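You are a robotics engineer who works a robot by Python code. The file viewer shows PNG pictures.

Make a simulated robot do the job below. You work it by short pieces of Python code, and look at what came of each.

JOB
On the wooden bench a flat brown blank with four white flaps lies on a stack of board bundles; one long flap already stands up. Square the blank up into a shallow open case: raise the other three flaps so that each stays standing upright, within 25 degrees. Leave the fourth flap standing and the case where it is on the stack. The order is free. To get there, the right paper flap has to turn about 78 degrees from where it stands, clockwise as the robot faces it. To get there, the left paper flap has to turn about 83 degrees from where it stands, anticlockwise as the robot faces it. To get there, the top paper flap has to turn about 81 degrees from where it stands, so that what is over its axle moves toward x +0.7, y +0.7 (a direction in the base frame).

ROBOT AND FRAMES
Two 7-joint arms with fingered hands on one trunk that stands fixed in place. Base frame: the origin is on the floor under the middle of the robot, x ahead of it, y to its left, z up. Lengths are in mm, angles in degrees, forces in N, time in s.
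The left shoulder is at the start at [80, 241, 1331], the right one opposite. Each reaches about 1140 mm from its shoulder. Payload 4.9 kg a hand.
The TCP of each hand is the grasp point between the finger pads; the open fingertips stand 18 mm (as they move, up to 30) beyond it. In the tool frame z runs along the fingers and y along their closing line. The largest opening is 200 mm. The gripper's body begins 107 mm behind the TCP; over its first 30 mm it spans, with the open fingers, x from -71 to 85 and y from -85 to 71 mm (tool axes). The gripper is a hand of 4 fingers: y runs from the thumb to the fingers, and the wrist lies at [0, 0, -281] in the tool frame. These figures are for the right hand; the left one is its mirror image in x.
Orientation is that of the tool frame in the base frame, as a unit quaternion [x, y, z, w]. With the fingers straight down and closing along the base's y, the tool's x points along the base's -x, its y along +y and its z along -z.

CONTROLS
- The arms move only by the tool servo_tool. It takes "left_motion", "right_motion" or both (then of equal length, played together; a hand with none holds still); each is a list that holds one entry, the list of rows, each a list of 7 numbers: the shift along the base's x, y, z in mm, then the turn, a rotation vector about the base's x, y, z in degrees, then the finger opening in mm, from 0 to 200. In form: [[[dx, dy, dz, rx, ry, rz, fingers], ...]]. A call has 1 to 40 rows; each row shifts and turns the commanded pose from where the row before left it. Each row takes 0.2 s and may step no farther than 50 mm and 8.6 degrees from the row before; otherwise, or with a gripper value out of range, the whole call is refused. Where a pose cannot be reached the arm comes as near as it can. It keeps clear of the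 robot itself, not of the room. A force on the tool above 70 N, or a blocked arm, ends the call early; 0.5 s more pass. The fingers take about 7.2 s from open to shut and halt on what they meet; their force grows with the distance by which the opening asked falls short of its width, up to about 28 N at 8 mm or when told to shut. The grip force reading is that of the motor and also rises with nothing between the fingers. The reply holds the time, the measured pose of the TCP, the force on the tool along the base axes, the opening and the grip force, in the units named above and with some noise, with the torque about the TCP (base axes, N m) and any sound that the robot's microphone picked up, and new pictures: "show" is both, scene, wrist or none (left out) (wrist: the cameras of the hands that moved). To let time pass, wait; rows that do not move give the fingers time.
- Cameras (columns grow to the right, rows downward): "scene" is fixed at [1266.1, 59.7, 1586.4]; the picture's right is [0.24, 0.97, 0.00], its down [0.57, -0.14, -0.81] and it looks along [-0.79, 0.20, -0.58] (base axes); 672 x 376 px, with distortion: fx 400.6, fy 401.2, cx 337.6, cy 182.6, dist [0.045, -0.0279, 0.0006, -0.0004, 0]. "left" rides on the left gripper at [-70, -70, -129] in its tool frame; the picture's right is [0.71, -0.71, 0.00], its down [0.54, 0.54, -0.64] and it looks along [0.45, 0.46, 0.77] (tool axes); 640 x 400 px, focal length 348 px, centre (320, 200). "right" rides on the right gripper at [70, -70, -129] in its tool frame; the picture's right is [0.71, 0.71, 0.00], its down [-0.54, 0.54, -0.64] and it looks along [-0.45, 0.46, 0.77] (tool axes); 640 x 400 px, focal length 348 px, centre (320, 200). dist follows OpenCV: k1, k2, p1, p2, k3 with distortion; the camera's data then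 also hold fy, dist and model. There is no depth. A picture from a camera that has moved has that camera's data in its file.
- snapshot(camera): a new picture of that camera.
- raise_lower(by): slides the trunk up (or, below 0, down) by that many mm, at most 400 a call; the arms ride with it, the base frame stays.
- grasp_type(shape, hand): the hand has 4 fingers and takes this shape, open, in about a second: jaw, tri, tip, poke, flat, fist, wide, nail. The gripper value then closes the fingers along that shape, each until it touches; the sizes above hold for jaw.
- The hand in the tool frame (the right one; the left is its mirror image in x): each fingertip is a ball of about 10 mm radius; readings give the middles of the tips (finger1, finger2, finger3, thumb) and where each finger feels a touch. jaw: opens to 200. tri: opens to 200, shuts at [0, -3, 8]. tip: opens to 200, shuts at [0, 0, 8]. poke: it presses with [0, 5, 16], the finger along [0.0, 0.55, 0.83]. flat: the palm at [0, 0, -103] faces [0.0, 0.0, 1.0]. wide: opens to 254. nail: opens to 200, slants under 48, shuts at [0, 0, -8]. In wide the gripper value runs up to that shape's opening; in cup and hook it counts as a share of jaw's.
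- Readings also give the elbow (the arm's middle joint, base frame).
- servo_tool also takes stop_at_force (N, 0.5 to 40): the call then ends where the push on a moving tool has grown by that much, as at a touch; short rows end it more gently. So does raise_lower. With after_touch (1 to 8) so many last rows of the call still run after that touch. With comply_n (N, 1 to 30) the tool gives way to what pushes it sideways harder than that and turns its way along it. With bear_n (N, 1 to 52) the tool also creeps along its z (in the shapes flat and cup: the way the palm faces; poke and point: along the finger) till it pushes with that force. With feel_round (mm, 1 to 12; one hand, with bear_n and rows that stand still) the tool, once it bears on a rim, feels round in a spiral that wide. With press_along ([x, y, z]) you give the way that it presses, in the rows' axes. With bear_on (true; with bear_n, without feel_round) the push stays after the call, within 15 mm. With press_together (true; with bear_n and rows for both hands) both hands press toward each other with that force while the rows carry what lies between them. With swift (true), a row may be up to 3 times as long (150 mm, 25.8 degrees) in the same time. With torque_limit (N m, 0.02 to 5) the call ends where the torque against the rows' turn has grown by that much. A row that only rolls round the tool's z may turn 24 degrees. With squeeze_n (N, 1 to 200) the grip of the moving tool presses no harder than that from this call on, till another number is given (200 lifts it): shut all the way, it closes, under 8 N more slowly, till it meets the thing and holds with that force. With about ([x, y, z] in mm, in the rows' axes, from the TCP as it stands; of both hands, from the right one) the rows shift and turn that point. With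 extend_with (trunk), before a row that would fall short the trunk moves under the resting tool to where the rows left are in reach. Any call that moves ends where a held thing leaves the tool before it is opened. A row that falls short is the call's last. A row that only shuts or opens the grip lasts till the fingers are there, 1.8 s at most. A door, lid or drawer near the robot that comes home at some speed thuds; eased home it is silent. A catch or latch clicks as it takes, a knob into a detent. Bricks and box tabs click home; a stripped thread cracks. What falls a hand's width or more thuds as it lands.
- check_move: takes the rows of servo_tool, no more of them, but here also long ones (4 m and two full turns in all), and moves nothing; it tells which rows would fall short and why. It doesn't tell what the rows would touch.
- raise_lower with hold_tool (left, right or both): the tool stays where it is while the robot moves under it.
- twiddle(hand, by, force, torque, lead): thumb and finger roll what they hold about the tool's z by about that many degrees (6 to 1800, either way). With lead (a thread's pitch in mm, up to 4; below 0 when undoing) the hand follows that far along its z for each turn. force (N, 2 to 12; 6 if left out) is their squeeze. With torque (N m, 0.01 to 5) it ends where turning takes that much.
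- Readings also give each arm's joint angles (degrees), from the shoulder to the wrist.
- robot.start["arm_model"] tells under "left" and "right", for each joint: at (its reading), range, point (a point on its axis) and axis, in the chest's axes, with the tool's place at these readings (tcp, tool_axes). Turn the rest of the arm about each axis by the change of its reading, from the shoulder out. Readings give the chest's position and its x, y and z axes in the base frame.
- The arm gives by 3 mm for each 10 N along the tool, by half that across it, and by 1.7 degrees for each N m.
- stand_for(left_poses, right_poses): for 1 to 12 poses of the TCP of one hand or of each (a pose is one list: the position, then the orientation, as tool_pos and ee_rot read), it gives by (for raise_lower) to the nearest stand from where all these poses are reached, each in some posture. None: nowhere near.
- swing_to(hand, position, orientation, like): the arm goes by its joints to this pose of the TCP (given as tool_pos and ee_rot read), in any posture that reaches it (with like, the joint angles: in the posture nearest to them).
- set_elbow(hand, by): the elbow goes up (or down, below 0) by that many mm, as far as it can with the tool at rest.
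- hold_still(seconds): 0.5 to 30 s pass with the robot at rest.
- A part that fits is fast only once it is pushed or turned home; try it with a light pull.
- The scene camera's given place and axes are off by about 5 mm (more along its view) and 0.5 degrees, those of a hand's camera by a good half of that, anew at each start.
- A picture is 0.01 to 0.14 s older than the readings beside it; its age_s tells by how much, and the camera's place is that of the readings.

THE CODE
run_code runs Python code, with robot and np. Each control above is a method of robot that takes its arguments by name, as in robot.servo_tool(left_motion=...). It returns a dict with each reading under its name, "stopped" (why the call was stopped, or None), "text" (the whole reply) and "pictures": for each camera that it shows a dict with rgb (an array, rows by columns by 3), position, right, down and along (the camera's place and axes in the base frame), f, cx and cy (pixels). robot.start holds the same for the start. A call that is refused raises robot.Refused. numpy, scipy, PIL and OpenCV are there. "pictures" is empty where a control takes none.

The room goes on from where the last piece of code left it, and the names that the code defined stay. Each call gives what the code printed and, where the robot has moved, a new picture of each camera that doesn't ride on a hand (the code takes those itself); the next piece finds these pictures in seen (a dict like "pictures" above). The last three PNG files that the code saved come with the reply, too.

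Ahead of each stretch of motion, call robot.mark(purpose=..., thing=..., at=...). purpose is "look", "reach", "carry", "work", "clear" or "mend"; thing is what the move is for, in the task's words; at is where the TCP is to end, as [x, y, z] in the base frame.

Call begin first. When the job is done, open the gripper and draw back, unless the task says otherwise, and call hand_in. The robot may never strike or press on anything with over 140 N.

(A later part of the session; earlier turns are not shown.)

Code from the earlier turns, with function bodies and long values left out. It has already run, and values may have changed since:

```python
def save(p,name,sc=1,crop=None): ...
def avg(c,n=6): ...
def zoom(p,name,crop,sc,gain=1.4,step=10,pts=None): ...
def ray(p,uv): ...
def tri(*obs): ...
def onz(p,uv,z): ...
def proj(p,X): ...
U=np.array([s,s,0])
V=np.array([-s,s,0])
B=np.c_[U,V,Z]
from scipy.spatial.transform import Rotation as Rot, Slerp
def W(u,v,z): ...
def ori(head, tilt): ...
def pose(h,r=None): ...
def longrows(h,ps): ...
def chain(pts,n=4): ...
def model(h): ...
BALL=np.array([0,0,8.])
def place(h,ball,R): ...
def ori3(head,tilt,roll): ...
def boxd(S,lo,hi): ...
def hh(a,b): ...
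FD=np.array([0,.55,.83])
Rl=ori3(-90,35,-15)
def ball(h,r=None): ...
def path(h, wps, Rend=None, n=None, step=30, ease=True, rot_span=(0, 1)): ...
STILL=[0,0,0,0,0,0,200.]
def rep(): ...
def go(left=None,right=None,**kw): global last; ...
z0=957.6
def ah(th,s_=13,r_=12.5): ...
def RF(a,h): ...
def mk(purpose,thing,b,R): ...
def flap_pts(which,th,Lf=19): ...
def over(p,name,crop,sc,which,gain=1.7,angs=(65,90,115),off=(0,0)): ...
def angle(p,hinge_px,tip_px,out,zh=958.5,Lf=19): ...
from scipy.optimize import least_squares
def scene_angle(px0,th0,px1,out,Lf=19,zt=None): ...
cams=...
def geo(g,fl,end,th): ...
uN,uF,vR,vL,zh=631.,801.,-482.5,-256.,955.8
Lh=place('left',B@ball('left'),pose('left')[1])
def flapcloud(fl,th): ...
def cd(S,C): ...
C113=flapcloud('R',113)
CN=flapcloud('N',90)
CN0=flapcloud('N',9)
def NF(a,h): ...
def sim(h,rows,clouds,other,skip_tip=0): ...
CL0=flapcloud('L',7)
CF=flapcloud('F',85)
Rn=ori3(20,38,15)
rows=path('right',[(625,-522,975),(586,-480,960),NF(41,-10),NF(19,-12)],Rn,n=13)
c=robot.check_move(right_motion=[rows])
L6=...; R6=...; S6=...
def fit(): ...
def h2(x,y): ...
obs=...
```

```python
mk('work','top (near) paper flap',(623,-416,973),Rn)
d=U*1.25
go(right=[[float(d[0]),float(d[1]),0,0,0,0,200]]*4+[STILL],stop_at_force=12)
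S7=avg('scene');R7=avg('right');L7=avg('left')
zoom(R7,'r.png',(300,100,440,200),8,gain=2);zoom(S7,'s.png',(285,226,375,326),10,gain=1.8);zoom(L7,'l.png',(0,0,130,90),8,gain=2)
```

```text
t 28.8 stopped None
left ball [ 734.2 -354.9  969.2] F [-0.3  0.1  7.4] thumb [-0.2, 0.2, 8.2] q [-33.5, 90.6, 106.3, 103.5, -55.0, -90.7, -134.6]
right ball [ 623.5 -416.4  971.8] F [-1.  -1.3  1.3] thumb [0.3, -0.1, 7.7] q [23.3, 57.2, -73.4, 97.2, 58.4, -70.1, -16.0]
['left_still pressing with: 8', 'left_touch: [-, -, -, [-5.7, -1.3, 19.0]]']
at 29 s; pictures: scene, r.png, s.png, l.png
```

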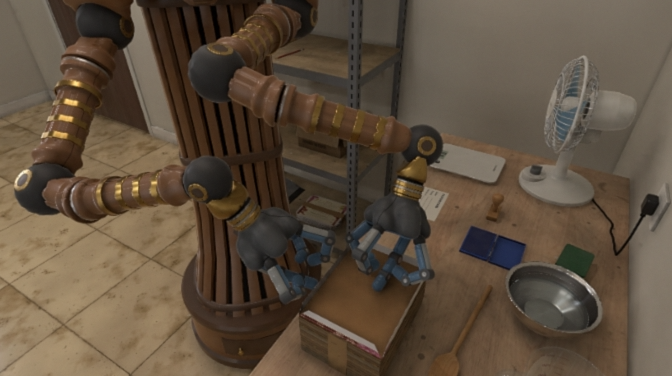

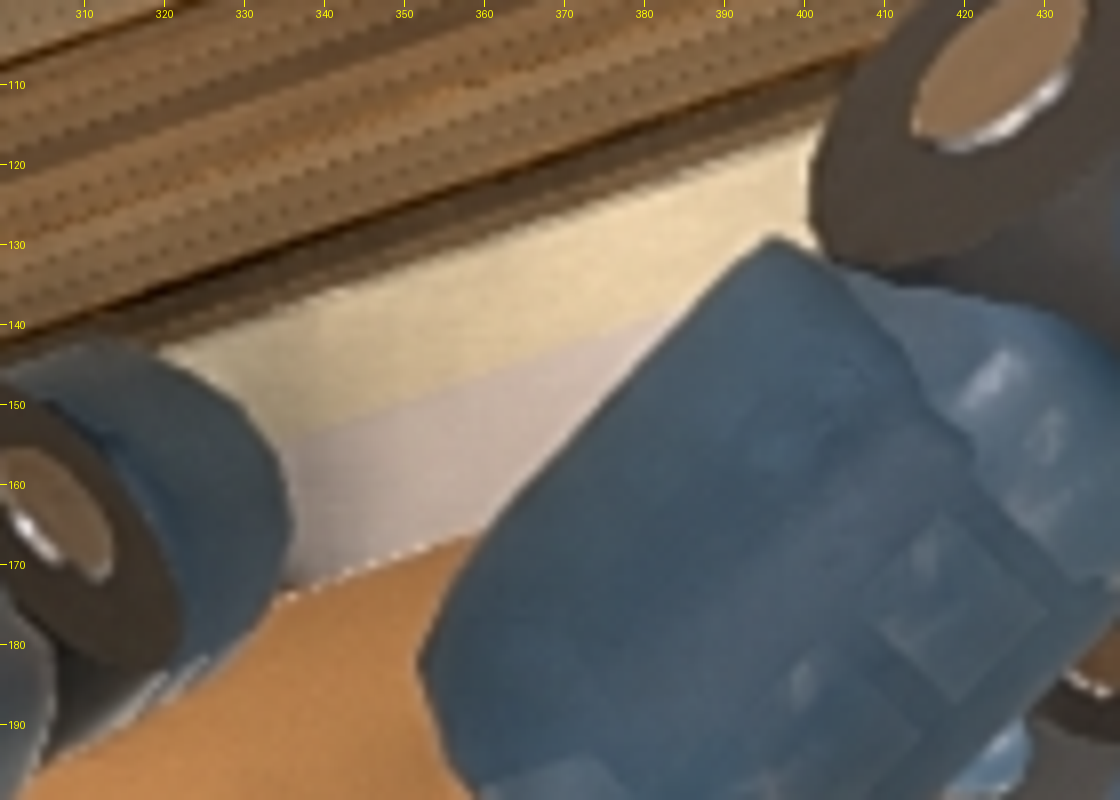

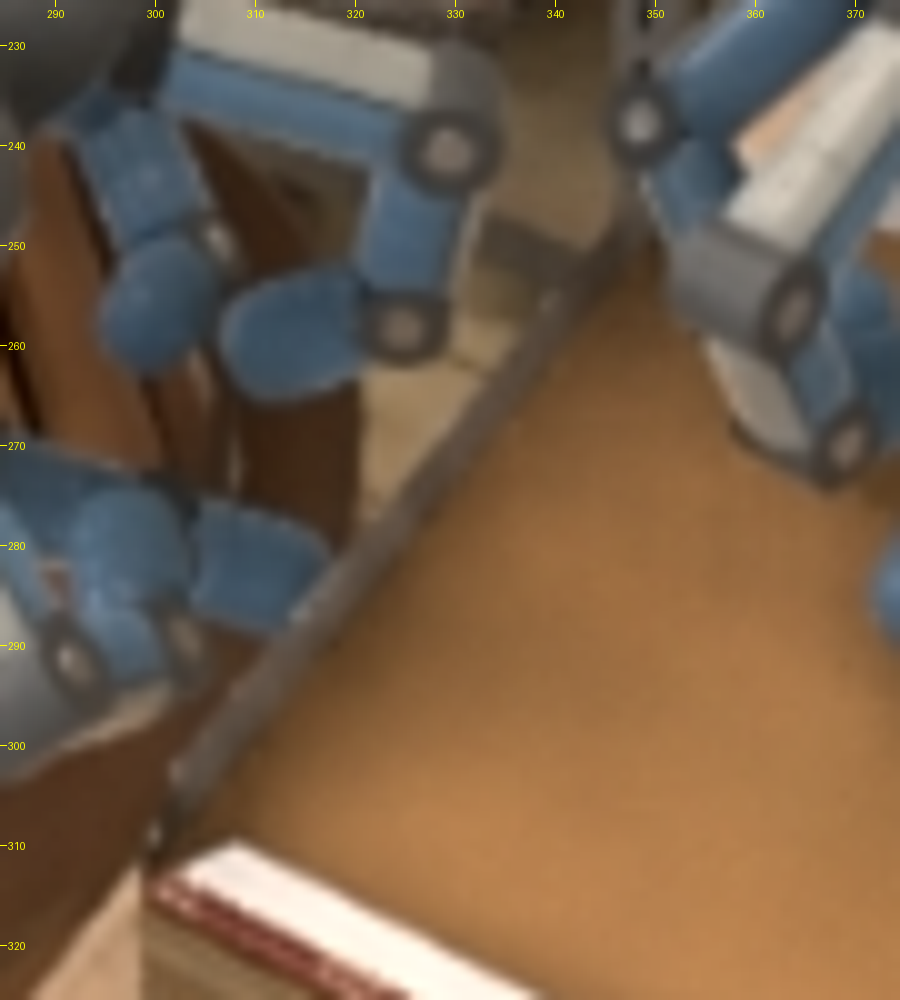

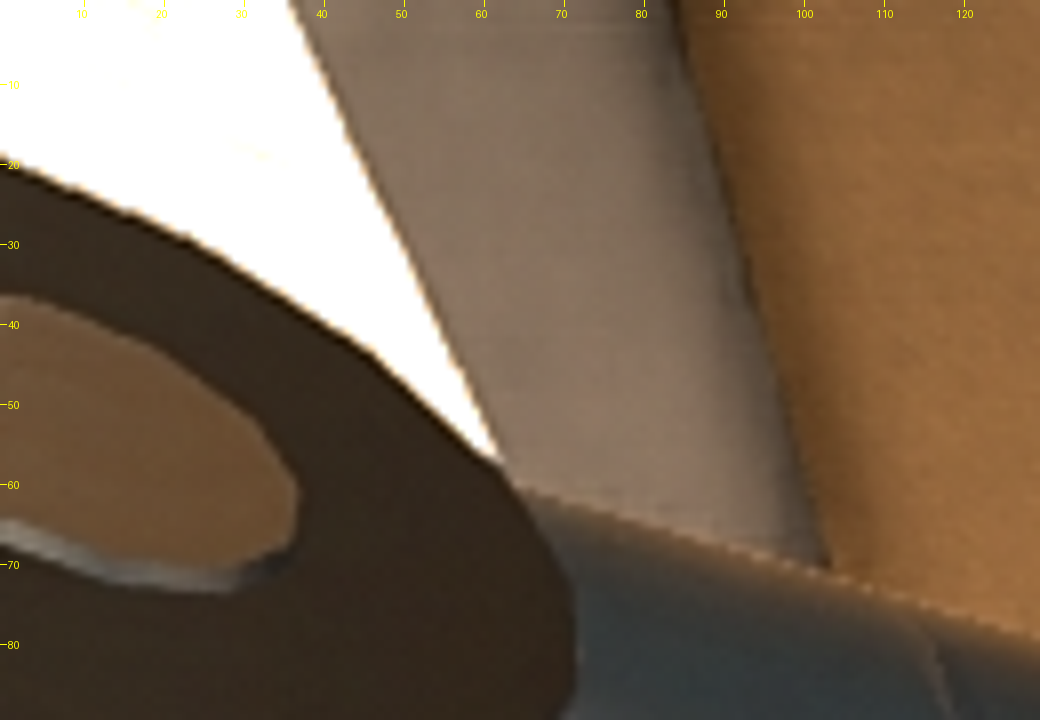

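```python
cams.update(S7=(S7,'S'),R7=(R7,'R'),L7=(L7,'L'))
obs+=[('S7','N',0,'n7',(302.2,301),.8),('S7','N',None,'n7',(330,266.5),.5),
('L7','N',None,'n7',(36,0),1),('L7','N',None,'n7',(62,56),1),('L7','N',None,'top',(83.5,0),1.5),('L7','N',None,'top',(103,69),1.5),
('R7','N',None,'n7',(335,174.3),.7),('R7','N',None,'n7',(358,166.2),.7),('R7','N',None,'hinge',(320,142.5),1.5),('R7','N',None,'hinge',(400,115.7),1.5)]
sol=fit()
Rm=ori3(15,22,-15)
Lh=place('left',B@ball('left'),pose('left')[1])
rows=path('right',[(614,-420,982),(625,-432,998),(664,-449,997),(682,-452,974)],Rm,n=12)
print(sim('right',rows,np.vstack([C113,CN,CL0,CF]),Lh))
print(robot.check_move(right_motion=[rows])['text'])
```

```text
cost 36.4 105
un,uf,vr,vl,zh,yaw,Lf,c [ 631.1  800.9 -480.2 -256.4  955.5   -0.    19.2   17.4] [1.6 1.7 1.5 1.9 0.5 0.2 0.3 0.3]
{'f': (83.8, 1.6), 'n6': (70.3, 2.2), 'n7': (87.1, 1.7), 'r2': (82.1, 1.6), 'r3': (114.0, 2.1), 'r4': (112.3, 1.8)}
worst [(('L4', 'R', 1, 'top'), -2.7), (('L1', 'R', 1, 'top'), -2.5), (('R0', 'R', 0, 12), 1.7), (('L1', 'R', 1, 12), 1.6)]
[[10.7  3.  46.7 31.9 42.2]
 [16.7  7.6 50.9 37.2 43.5]
 [22.1 10.  56.6 43.8 40.8]
 [28.7 13.3 64.  52.  36. ]
 [30.4 13.4 66.  54.4 29.6]
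 [30.2 14.7 66.  51.8 23.9]
 [29.9 19.8 64.7 48.1 23.9]
 [29.5 24.2 65.8 48.8 28.1]
 [26.4 22.3 62.9 49.  33. ]
 [19.7 17.6 56.6 45.2 38.3]
 [12.8 14.3 49.9 38.7 35.6]
 [ 6.4 12.6 43.7 32.6 31.5]]
every row is in reach
right fingertips at the last pose, as now bent (base frame): [[768.0, 171.0, 1020.0], [815.0, 169.0, 1029.0], [817.0, 124.0, 1014.0], [801.0, 162.0, 974.0]]
at 29 s; pictures: scene
```

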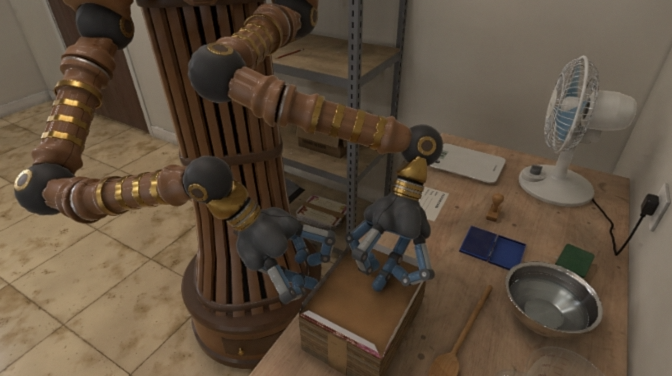

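```python
vR=-481.
rows=path('right',[(614,-423,982),(625,-442,998),(664,-454,997),(682,-452,974)],Rm,n=12)
mk('mend','right paper flap',(683,-469,973),Rm)
go(right=rows)
go(right=path('right',[(683,-469,973)],Rm,n=8)+[STILL],stop_at_force=12)
S8=avg('scene');R8=avg('right');L8=avg('left')
save(R8,'r.png',2);zoom(S8,'s.png',(285,226,445,376),7);zoom(L8,'l.png',(240,180,360,260),10,gain=2.2)
```

```text
t 31.7 stopped None
left ball [ 734.5 -353.7  968.9] F [-0.6 -0.1  7.3] thumb [-0.8, 0.8, 7.1] q [-33.5, 90.4, 106.3, 103.5, -54.8, -90.8, -134.6]
right ball [ 680.9 -452.   973.9] F [ 0.1 -0.1  0.3] thumb [0.3, -0.1, 7.7] q [7.5, 66.0, -66.4, 74.7, 60.0, -82.0, 13.1]
['left_still pressing with: 8', 'left_touch: [-, -, -, [-5.2, 0.1, 18.9]]']
t 34.7 stopped None
left ball [ 734.5 -353.6  968.9] F [-0.4  0.3  9.3] thumb [-0.8, 0.8, 7.1] q [-33.5, 90.4, 106.3, 103.5, -54.8, -90.8, -134.6]
right ball [ 682.9 -468.5  974.9] F [-0.6  0.7  0.6] thumb [0.3, -0.1, 7.7] q [7.7, 66.3, -65.8, 72.8, 60.4, -81.6, 11.0]
['left_still pressing with: 8', 'left_touch: [-, -, -, [-5.4, 0.0, 18.3]]']
at 35 s; pictures: scene, r.png, s.png, l.png
```

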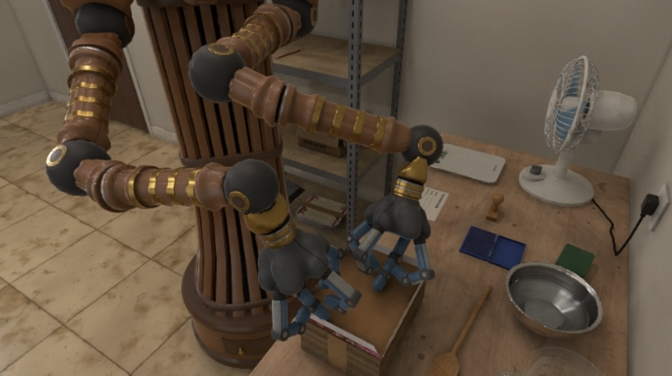

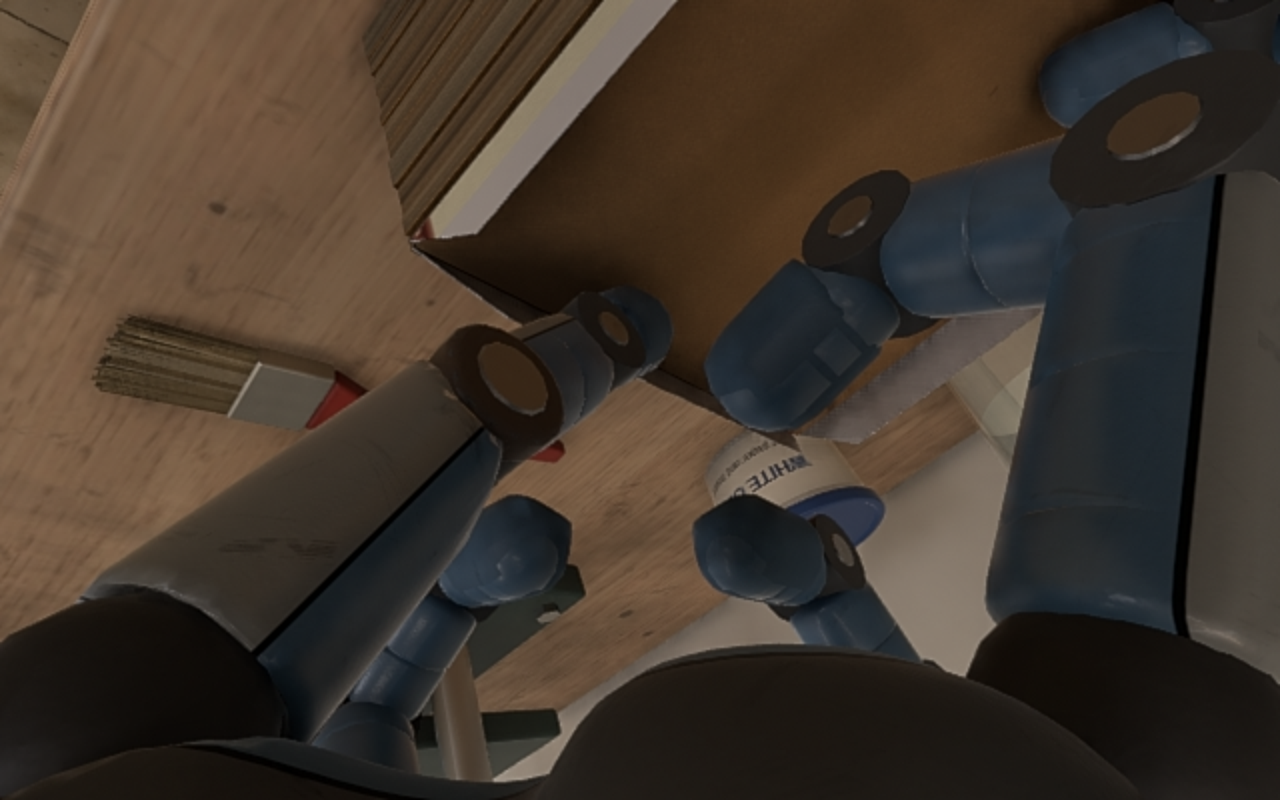

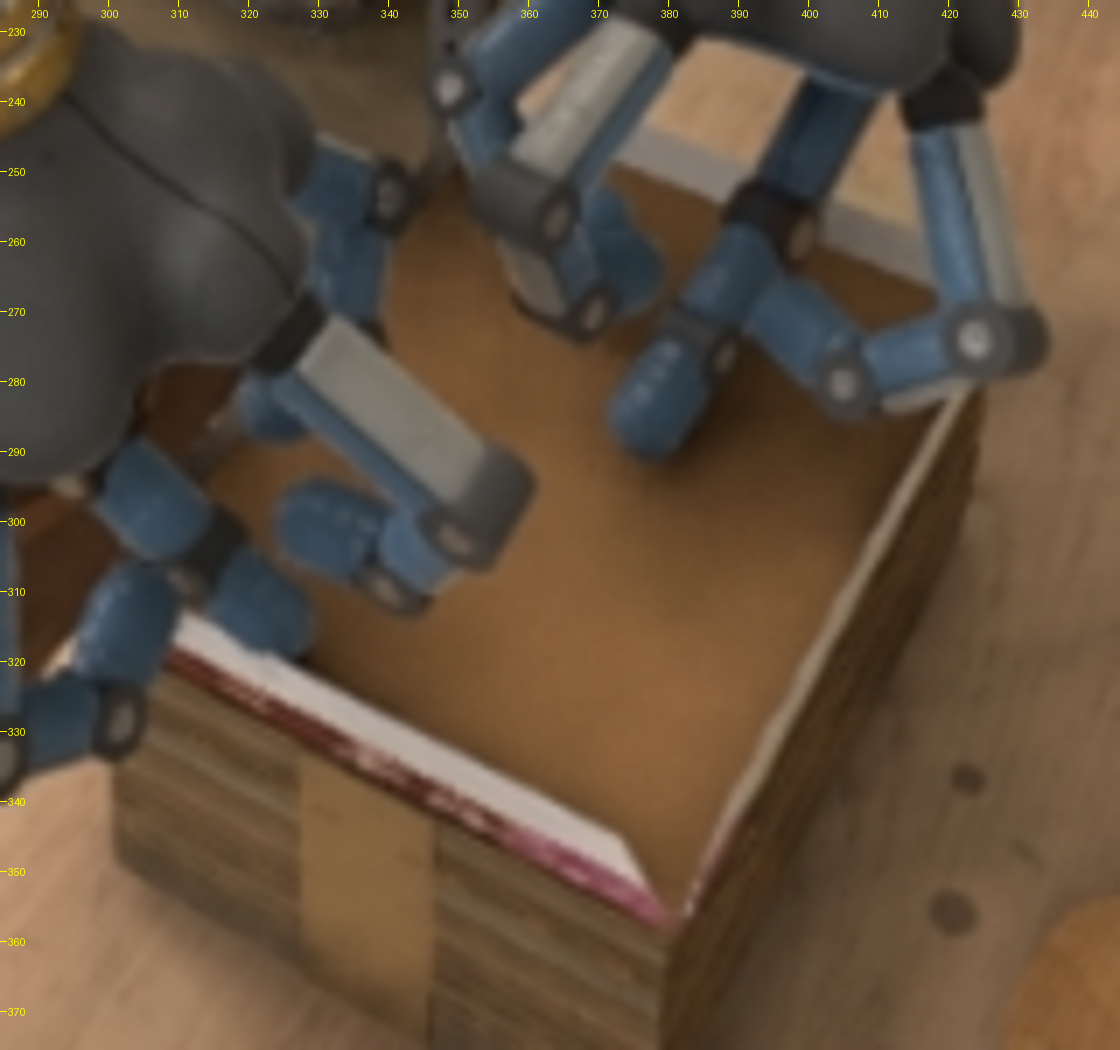

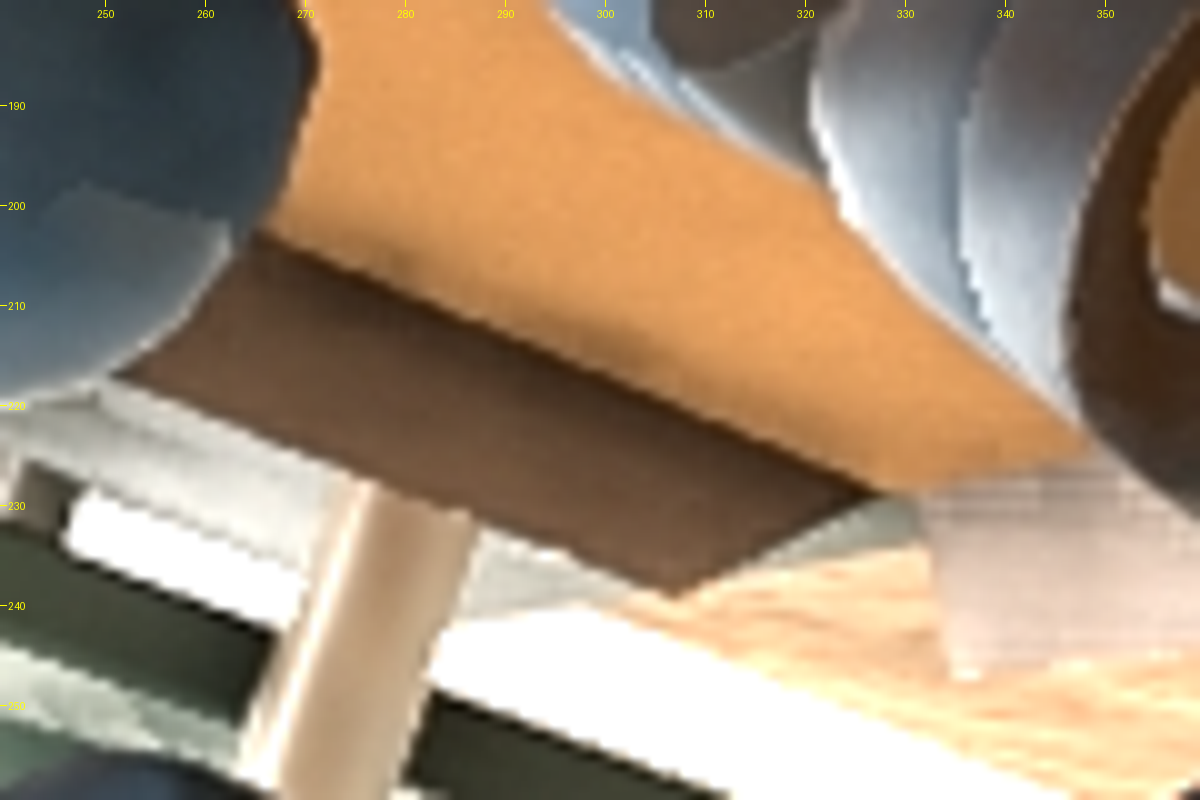

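```python
cams.update(S8=(S8,'S'),R8=(R8,'R'),L8=(L8,'L'))
obs+=[('S8','R',1,'r8',(372.8,344.8),.4),('L8','R',1,'r8',(307,239.3),.5),('L8','F',0,'f',(334.5,247.5),.7),('R8','R',1,'r8',h2(801,452),.8),('R8','R',0,'r8',h2(510,317),1.5),('R8','R',0,'hinge',h2(412,241),1.5),('R8','N',0,'n8',h2(477,235),1),('R8','N',None,'n8',h2(678,1),1),('R8','N',None,'hinge',h2(604,1),1.5),('R8','F',0,'f',h2(858,444),1)]
sol=fit()
```

```text
cost 41.3 123
un,uf,vr,vl,zh,yaw,Lf,c [ 632.9  802.9 -480.1 -255.8  955.5    0.    19.2   17.7] [1.3 1.4 1.3 1.8 0.5 0.2 0.3 0.3]
{'f': (83.9, 1.4), 'n6': (70.4, 2.1), 'n7': (87.1, 1.7), 'n8': (88.5, 1.4), 'r2': (82.1, 1.6), 'r3': (114.2, 2.1), 'r4': (112.6, 1.7), 'r8': (102.7, 1.5)}
worst [(('L4', 'R', 1, 'top'), -2.6), (('L1', 'R', 1, 'top'), -2.5), (('R0', 'R', 0, 12), 1.9), (('L1', 'R', 1, 12), 1.6)]
at 35 s; pictures: none, as the robot has not moved
```

```python
d=-V*1.0
mk('mend','right paper flap',(683,-473,974),Rm)
go(right=[[float(d[0]),float(d[1]),0,0,0,0,200]]*4,stop_at_force=12)
mk('work','hold the case down on the stack',(686,-458,968),Rm)
go(right=path('right',[(685,-461,974),(686,-458,971),(686,-458,963)],Rm,n=9,ease=False),stop_at_force=3)
S9=avg('scene');R9=avg('right');L9=avg('left')
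save(R9,'r.png',2);zoom(S9,'s.png',(285,226,445,376),7);zoom(L9,'l.png',(240,180,360,260),10,gain=2.2)
```

```text
t 35.8 stopped None
left ball [ 735.9 -353.1  968.9] F [-0.3  1.   7.4] thumb [0.4, -0.1, 6.7] q [-33.5, 90.4, 106.3, 103.5, -54.8, -90.8, -134.6]
right ball [ 682.8 -471.9  975.5] F [-0.1 -0.2 -0.1] thumb [0.3, -0.1, 7.7] q [7.8, 66.4, -65.7, 72.5, 60.5, -81.6, 10.5]
['left_still pressing with: 8', 'left_touch: [-, -, -, [-6.1, -0.1, 19.8]]']
t 38.1 stopped stopped in row 9 (right hand): the force on the tool changed by as much as was asked; the commanded pose now lies on the row's line, as far along as the tool got
left ball [ 735.5 -353.7  968.3] F [ 0.5 -0.1  8.2] thumb [0.1, 0.1, 7.7] q [-33.5, 90.4, 106.3, 103.5, -54.8, -90.8, -134.6]
right ball [ 685.2 -459.5  968.9] F [ 0.  -1.   3.8] thumb [-0.5, 0.5, 7.3] q [6.8, 65.8, -65.6, 72.4, 60.0, -81.5, 11.4]
['left_still pressing with: 8', 'left_touch: [-, -, -, [-6.2, 0.1, 19.5]]', 'right_touch: [-, -, -, [-6.2, 0.1, 18.7]]', "stopped in row 9 (right hand): the force on the tool changed by as much as was asked; the commanded pose now lies on the row's line, as far along as the tool got"]
at 38 s; pictures: scene, r.png, s.png, l.png
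```

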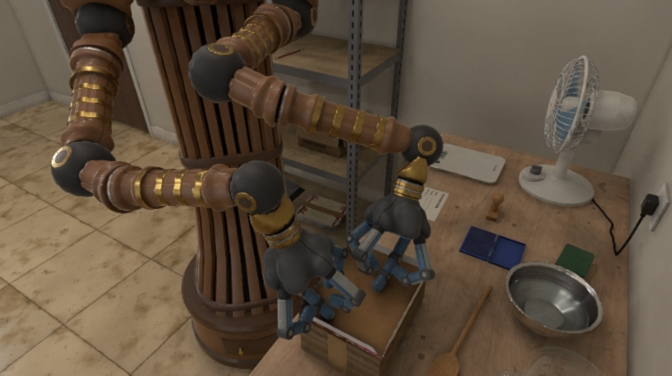

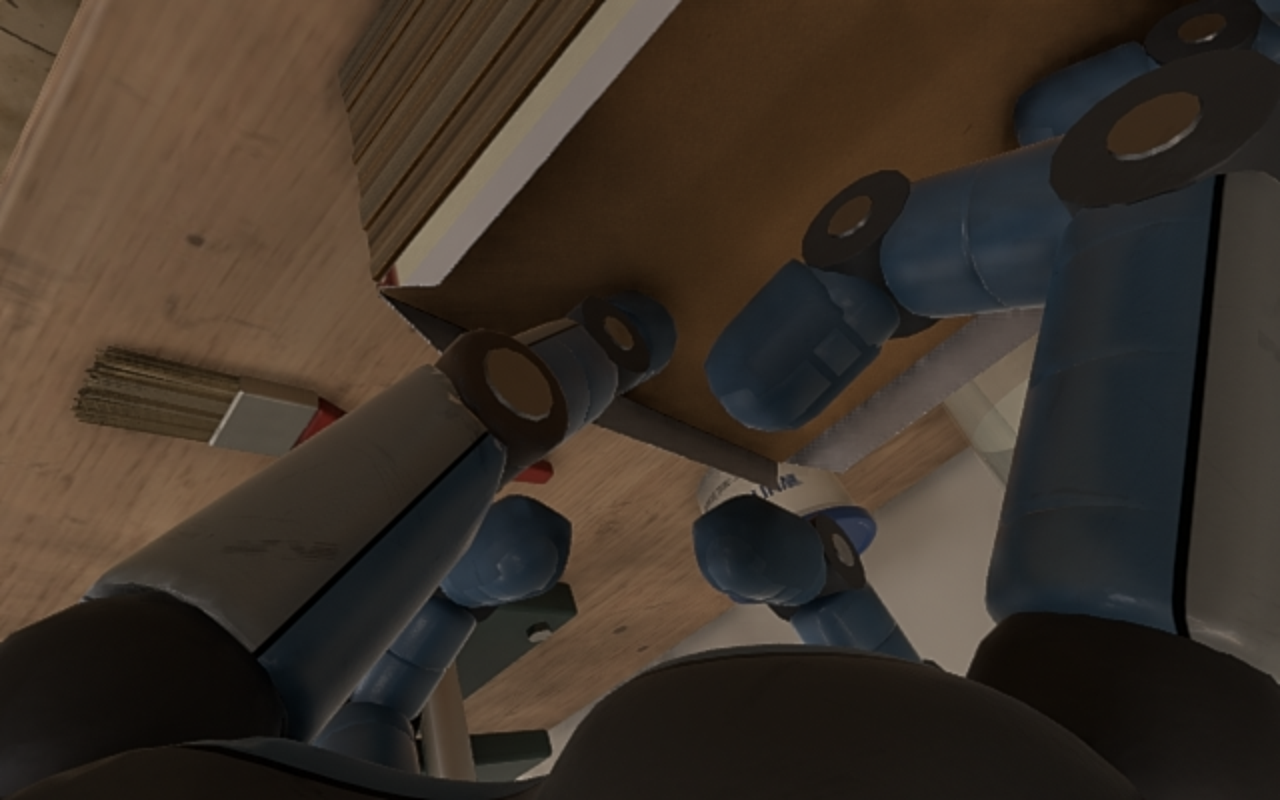

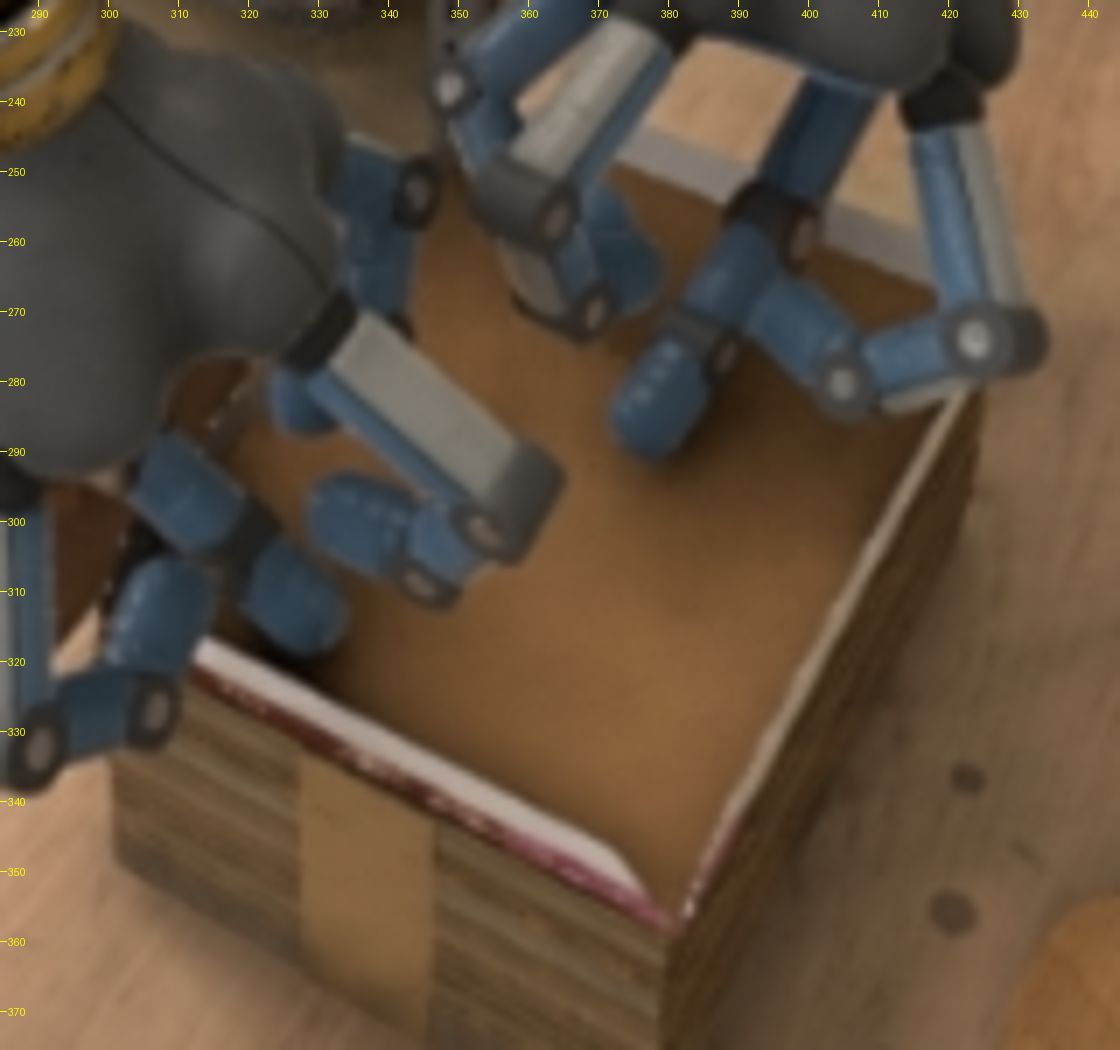

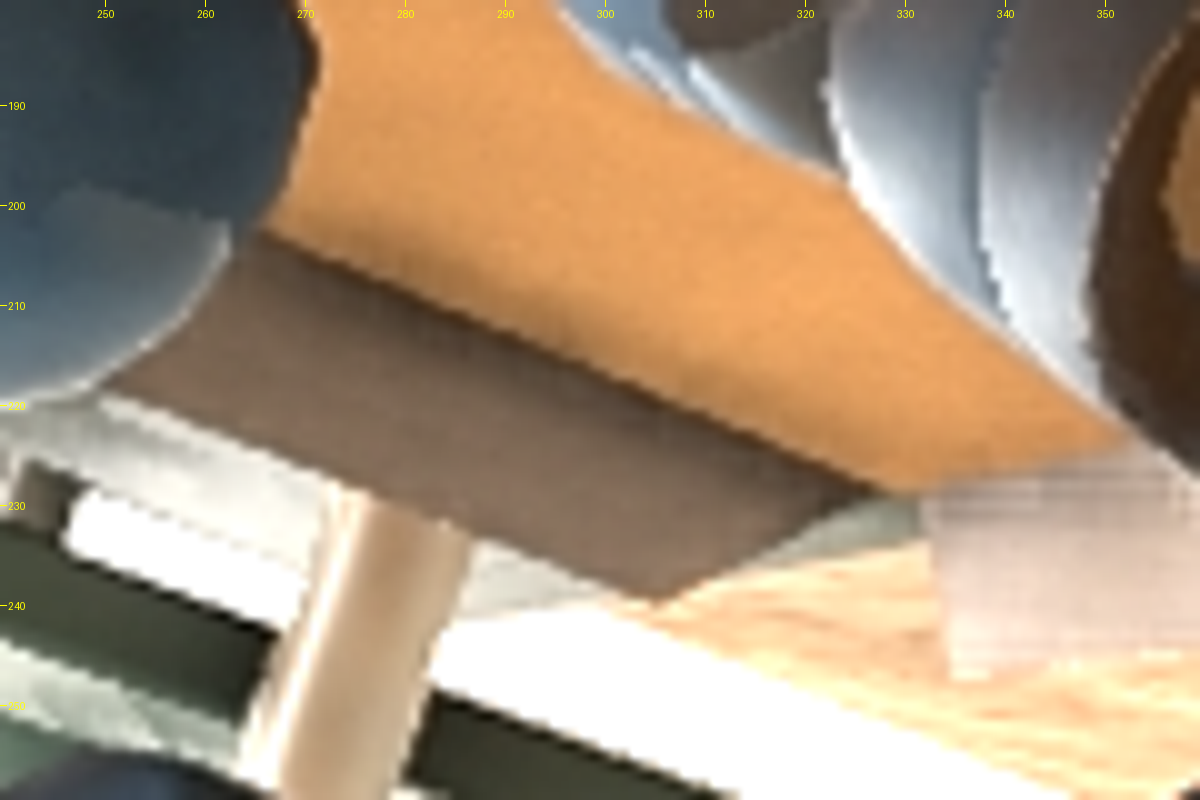

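```python
cams.update(S9=(S9,'S'),R9=(R9,'R'),L9=(L9,'L'))
obs+=[('S9','R',1,'r9',(371.8,346.8),.5),('L9','R',1,'r9',(305,240),.5),('L9','F',0,'f',(334.5,247.5),.7),('R9','R',1,'r9',h2(776,490),.8),('R9','R',0,'hinge',h2(380,290),1.5),('R9','N',0,'n8',h2(439,286),1),('R9','F',0,'f',h2(842,473),1)]
sol=fit()
uN,uF,vR,vL=632.5,802.5,-480.5,-256.
def LF(a,h): return (717,vL+a,zh+h)
Rh=place('right',B@ball('right'),pose('right')[1])
CC=np.vstack([flapcloud('R',90),flapcloud('N',88),flapcloud('F',84),flapcloud('L',7)])
for o in [(-90,35,-15),(-85,40,0),(-80,40,-10),(-75,40,-15)]:
    R=ori3(*o);rows=path('left',[(732,-335,985),(722,-250,986),LF(46,10),LF(40,-11),LF(19,-12)],R,n=14)
    print(o,sim('left',rows,CC,Rh)[2:].min(0),robot.check_move(left_motion=[rows])['text'].split('\n')[0])
```

```text
cost 43.8 137
un,uf,vr,vl,zh,yaw,Lf,c [ 633.   803.1 -480.3 -255.7  955.7    0.    19.    17.7] [1.2 1.2 1.3 1.7 0.5 0.2 0.3 0.2]
{'f': (83.9, 1.3), 'n6': (70.3, 2.2), 'n7': (87.0, 1.7), 'n8': (88.1, 1.2), 'r2': (82.3, 1.6), 'r3': (114.6, 2.1), 'r4': (113.0, 1.6), 'r8': (102.9, 1.5), 'r9': (90.0, 1.8)}
worst [(('L4', 'R', 1, 'top'), -2.6), (('L1', 'R', 1, 'top'), -2.5), (('R0', 'R', 0, 12), 1.9), (('L1', 'R', 1, 12), 1.6)]
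(-90, 35, -15) [ 6.   2.9 26.2 17.4 34.6] every row is in reach
(-85, 40, 0) [ 6.   3.7 27.9 14.1 37.5] every row is in reach
(-80, 40, -10) [ 6.   3.6 28.1 12.8 36.2] every row is in reach
(-75, 40, -15) [ 6.   3.6 25.8 10.2 35.7] every row is in reach
at 38 s; pictures: scene
```

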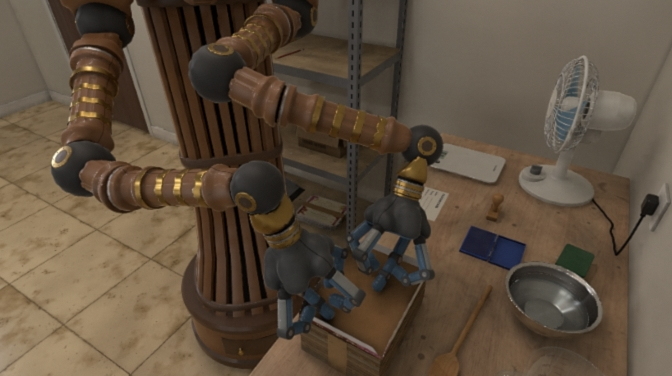

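```python
go(right=[STILL]*2,bear_n=7,press_along=[0,0,-1],bear_on=True)
mk('reach','left paper flap',LF(19,-12),Rl)
go(left=path('left',[(734,-347,980),(722,-250,986),LF(46,10),LF(40,-11),LF(19,-12)],Rl,n=15))
mk('work','left paper flap',LF(11,17),Rl)
go(left=path('left',[LF(18,1),LF(16,10),LF(11,17)],Rl,n=12)+[STILL],stop_at_force=12)
S10=avg('scene');R10=avg('right');L10=avg('left')
save(L10,'l.png',2);zoom(S10,'s.png',(345,210,445,300),10,gain=1.7);save(R10,'r.png',2)
```

```text
t 39.0 stopped None
left ball [ 735.5 -353.9  968.4] F [ 1.2 -1.1  7.7] thumb [0.1, 0.1, 7.7] q [-33.5, 90.4, 106.3, 103.4, -54.8, -90.7, -134.5]
right ball [ 685.4 -459.7  968.7] F [-1.2  1.8  8. ] thumb [-0.5, 0.5, 7.3] q [6.7, 65.7, -65.5, 72.3, 60.0, -81.4, 11.3]
['left_mean force: [0.43, -0.18, 7.91]', 'left_still pressing with: 8', 'left_touch: [-, -, -, [-5.3, -0.4, 18.7]]', 'right_mean force: [-0.55, -0.04, 4.6]', 'right_still pressing with: 7', 'right_touch: [-, -, -, [-6.1, 0.6, 18.7]]']
t 42.5 stopped None
left ball [ 717.3 -237.   938. ] F [-0.7  0.  -0.2] thumb [0.1, 0.1, 7.7] q [-28.5, 86.8, 108.0, 113.7, -54.0, -99.2, -148.6]
right ball [ 688.4 -458.9  969.4] F [-0.5  0.4  6.4] thumb [0.2, 0.7, 8.5] q [6.7, 65.8, -65.4, 72.4, 59.9, -81.5, 11.3]
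['right_still pressing with: 7', 'right_touch: [-, -, -, [-6.6, -1.1, 19.2]]']
t 45.4 stopped None
left ball [ 715.4 -243.8  977.2] F [0.9 0.8 0. ] thumb [0.1, 0.1, 7.7] q [-29.8, 90.0, 104.8, 115.1, -57.4, -100.3, -146.9]
right ball [ 687.1 -458.5  969. ] F [ 2.2 -0.8  7.1] thumb [0.3, -1.0, 8.4] q [6.8, 66.1, -65.2, 72.8, 60.0, -81.9, 11.5]
['right_still pressing with: 7', 'right_touch: [-, -, -, [-5.8, -1.5, 20.0]]']
at 45 s; pictures: scene, l.png, s.png, r.png
```

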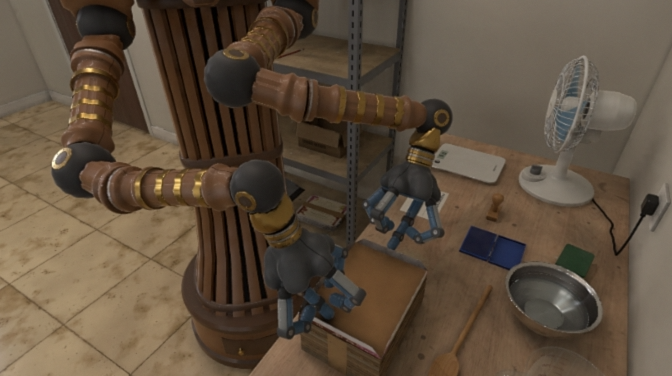

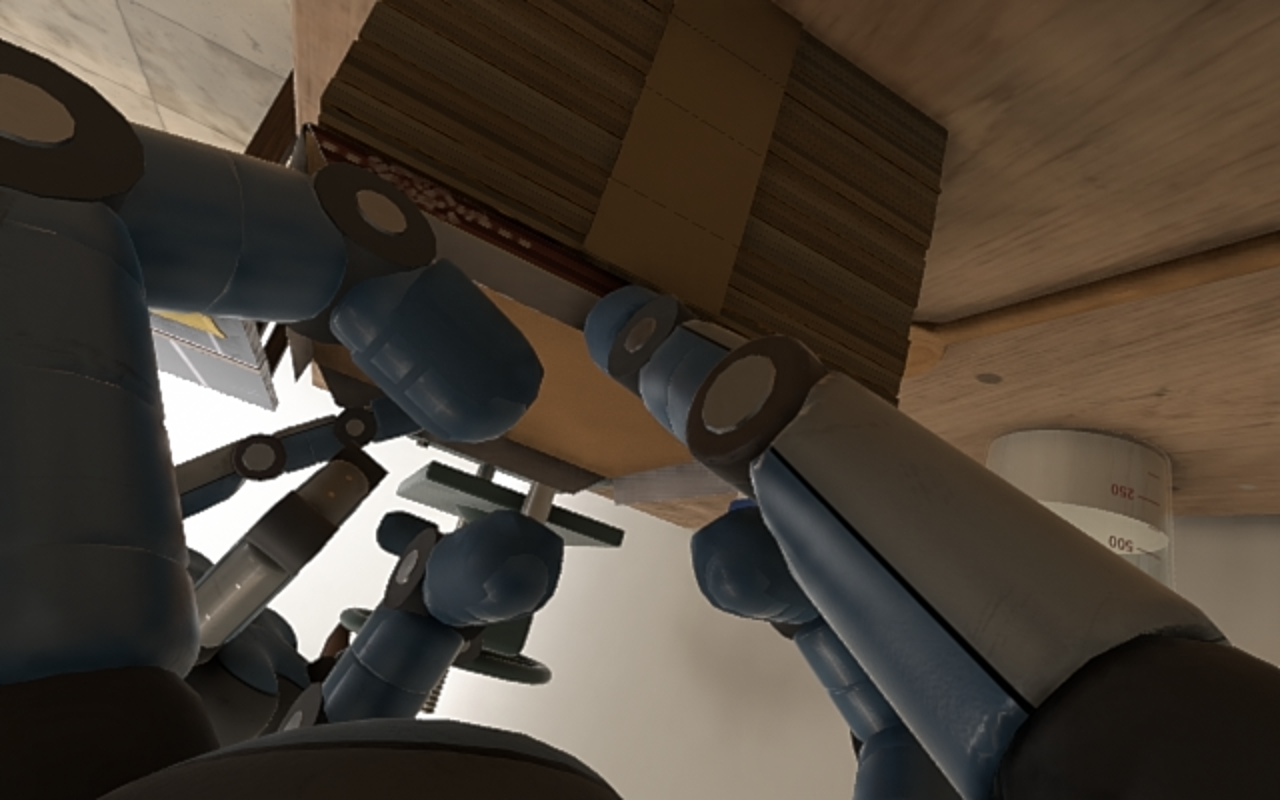

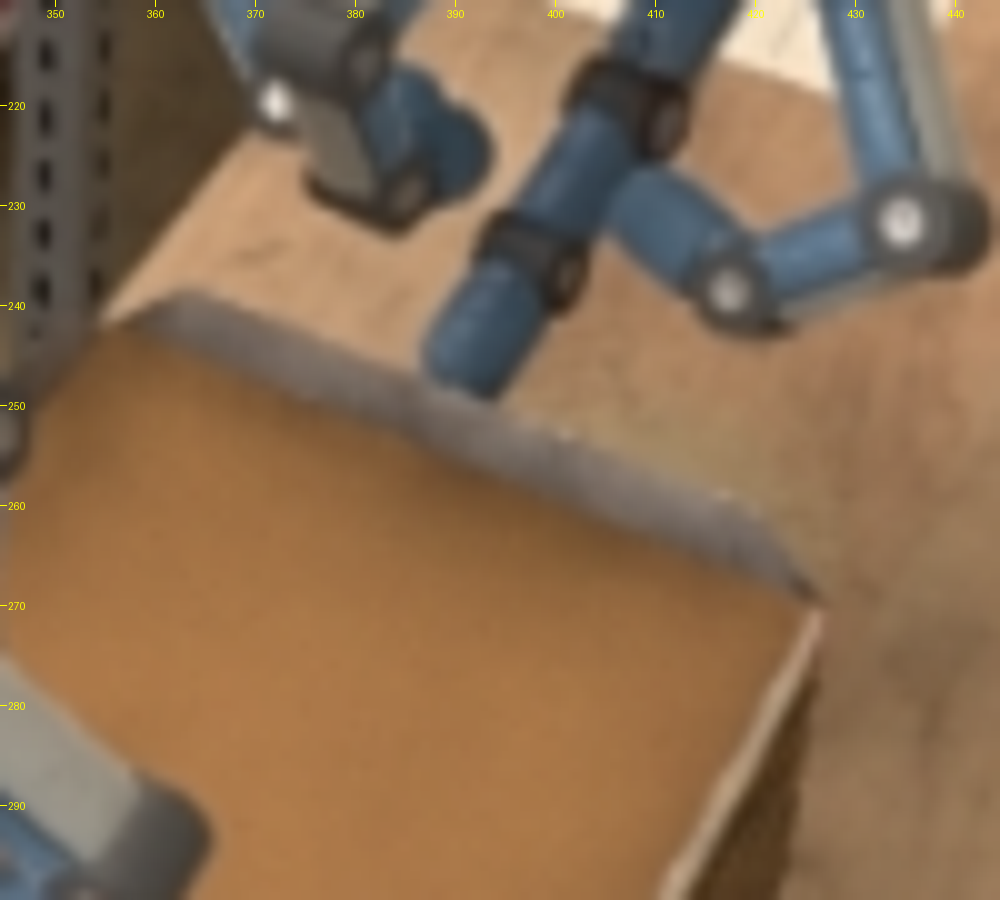

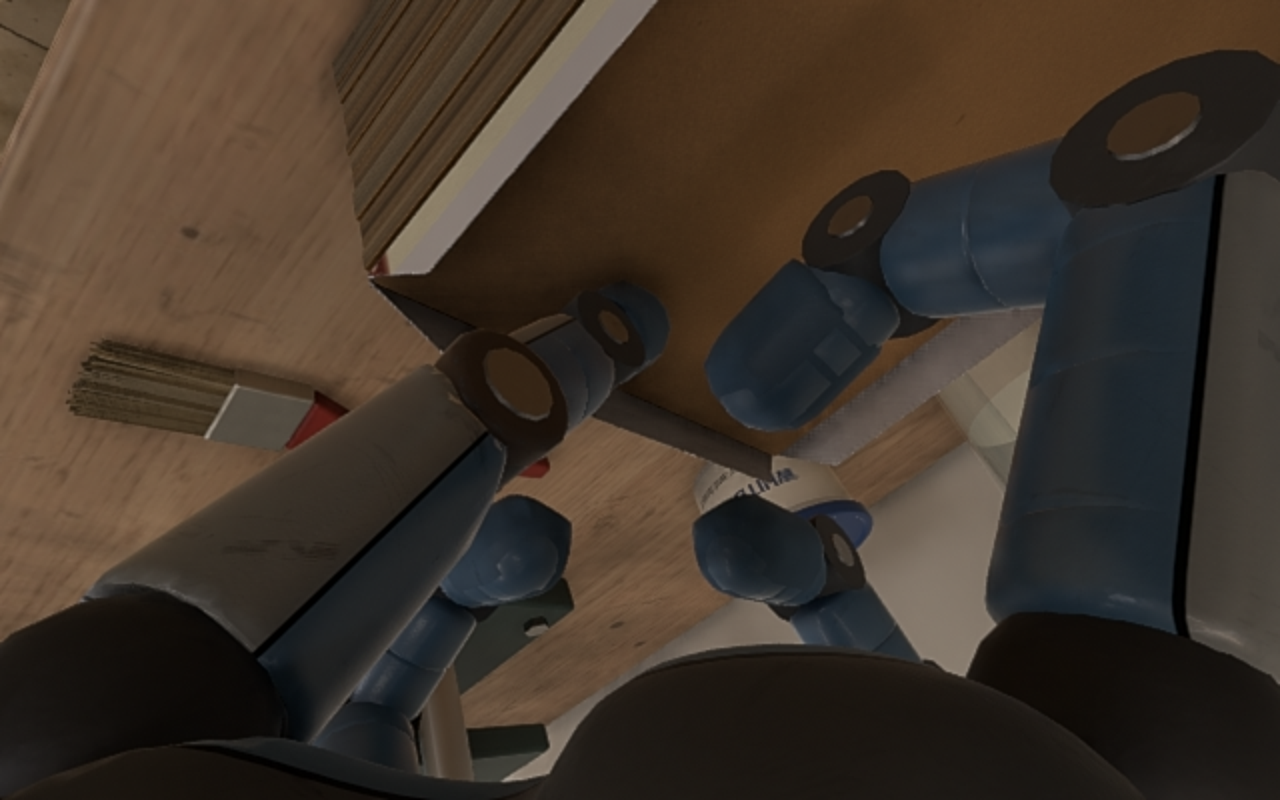

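```python
cams.update(S10=(S10,'S'),L10=(L10,'L'))
obs+=[('S10','L',0,'l10',(363.3,238.3),.5),('S10','L',1,'l10',(420.3,260.8),.6),('L10','L',0,'hinge',h2(309,124),1.5),('L10','L',None,'l10',h2(480,286),1),('L10','L',None,'l10',h2(583,331),1),('L10','L',None,'hinge',h2(600,268),2),('L10','R',1,'r9',h2(573,494),1),('L10','F',0,'f',h2(615,505),1),('L10','N',0,'n8',h2(297,381),1.5)]
sol=fit()
zoom(L10,'l.png',(130,40,340,200),6,gain=2.8)
```

```text
cost 45.6 152
un,uf,vr,vl,zh,yaw,Lf,c [ 633.   803.1 -480.4 -255.7  955.8    0.    19.    17.8] [1.2 1.2 1.2 1.7 0.4 0.2 0.2 0.2]
{'f': (83.8, 1.3), 'l10': (83.8, 2.7), 'n6': (70.3, 2.1), 'n7': (87.2, 1.6), 'n8': (88.1, 1.1), 'r2': (82.4, 1.6), 'r3': (114.7, 2.1), 'r4': (113.2, 1.6), 'r8': (103.0, 1.5), 'r9': (90.2, 1.8)}
worst [(('L4', 'R', 1, 'top'), -2.6), (('L1', 'R', 1, 'top'), -2.4), (('R0', 'R', 0, 12), 1.9), (('L1', 'R', 1, 12), 1.6)]
at 45 s; pictures: l.png
```

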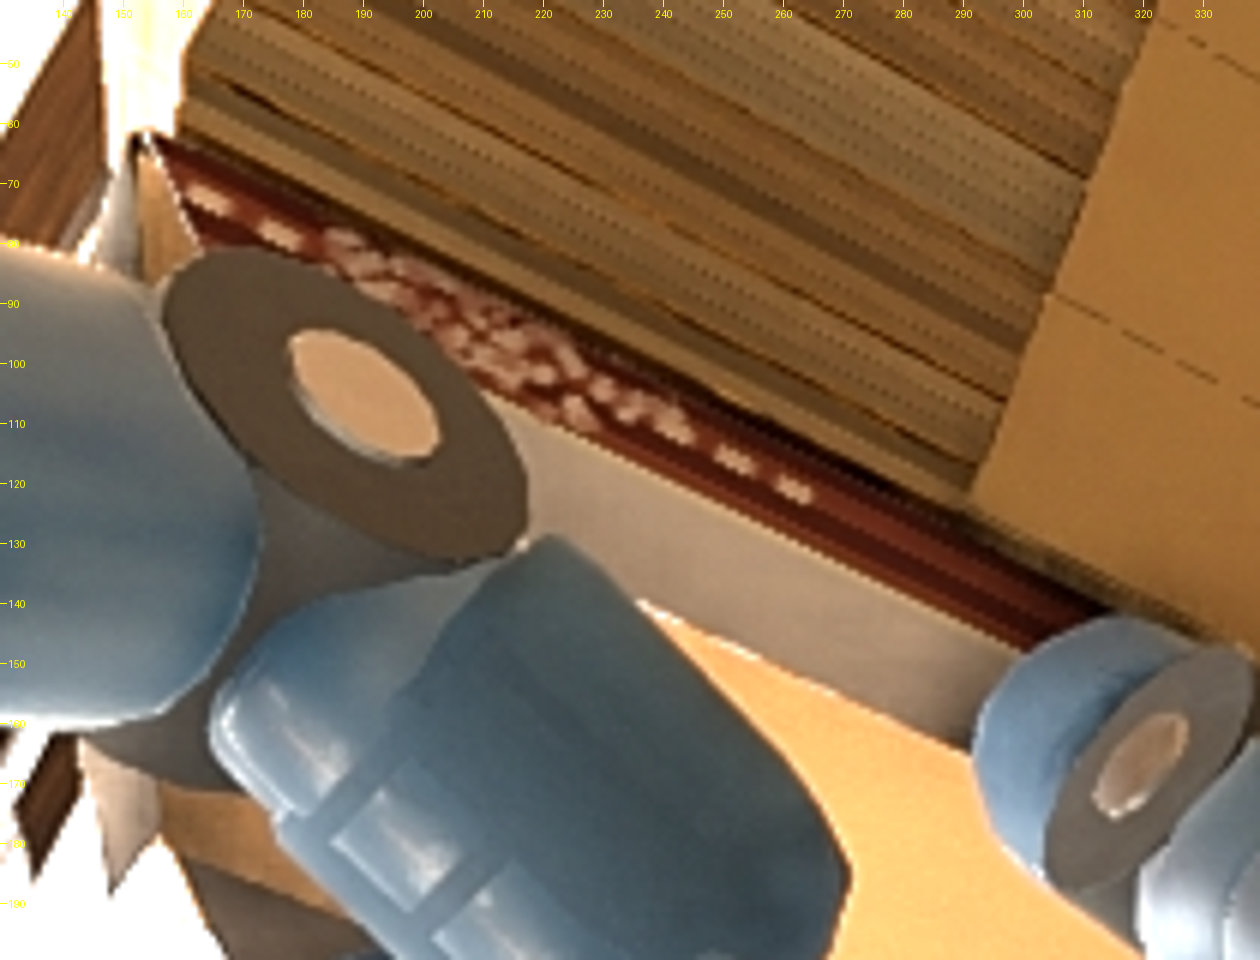

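```python
lr=path('left',[(715,-222,990),(705,-130,1130)],Rl,n=11)
rr=path('right',[(686,-457,1010),(640,-490,1130)],Rm,n=11)
c=robot.check_move(left_motion=[lr],right_motion=[rr]);print(c['text'].split('\n')[0])
if c['text'].startswith('every row'):
    mk('clear','case',(640,-490,1130),Rm)
    go(lr,rr)
    robot.grasp_type(shape='jaw',hand='left');last=robot.grasp_type(shape='jaw',hand='right')
    print(last['left_gripper_width'],last['right_gripper_width'])
    S11=avg('scene');R11=avg('right');L11=avg('left')
    save(L11,'l.png',2);zoom(S11,'s.png',(285,226,445,376),7);save(R11,'r.png',2)
```

```text
every row is in reach
t 48.1 stopped None
left ball [ 706.  -130.5 1128.6] F [0.8 0.  1. ] thumb [0.1, 0.1, 7.7] q [-22.0, 107.9, 95.3, 123.7, -81.6, -104.6, -159.3]
right ball [ 638.4 -490.4 1125.7] F [ 0.1 -0.8  0.1] thumb [-0.2, -0.2, 7.7] q [11.5, 74.7, -59.0, 80.9, 67.6, -94.9, 14.6]
[]
199.5 191.1
at 50 s; pictures: scene, l.png, s.png, r.png
```

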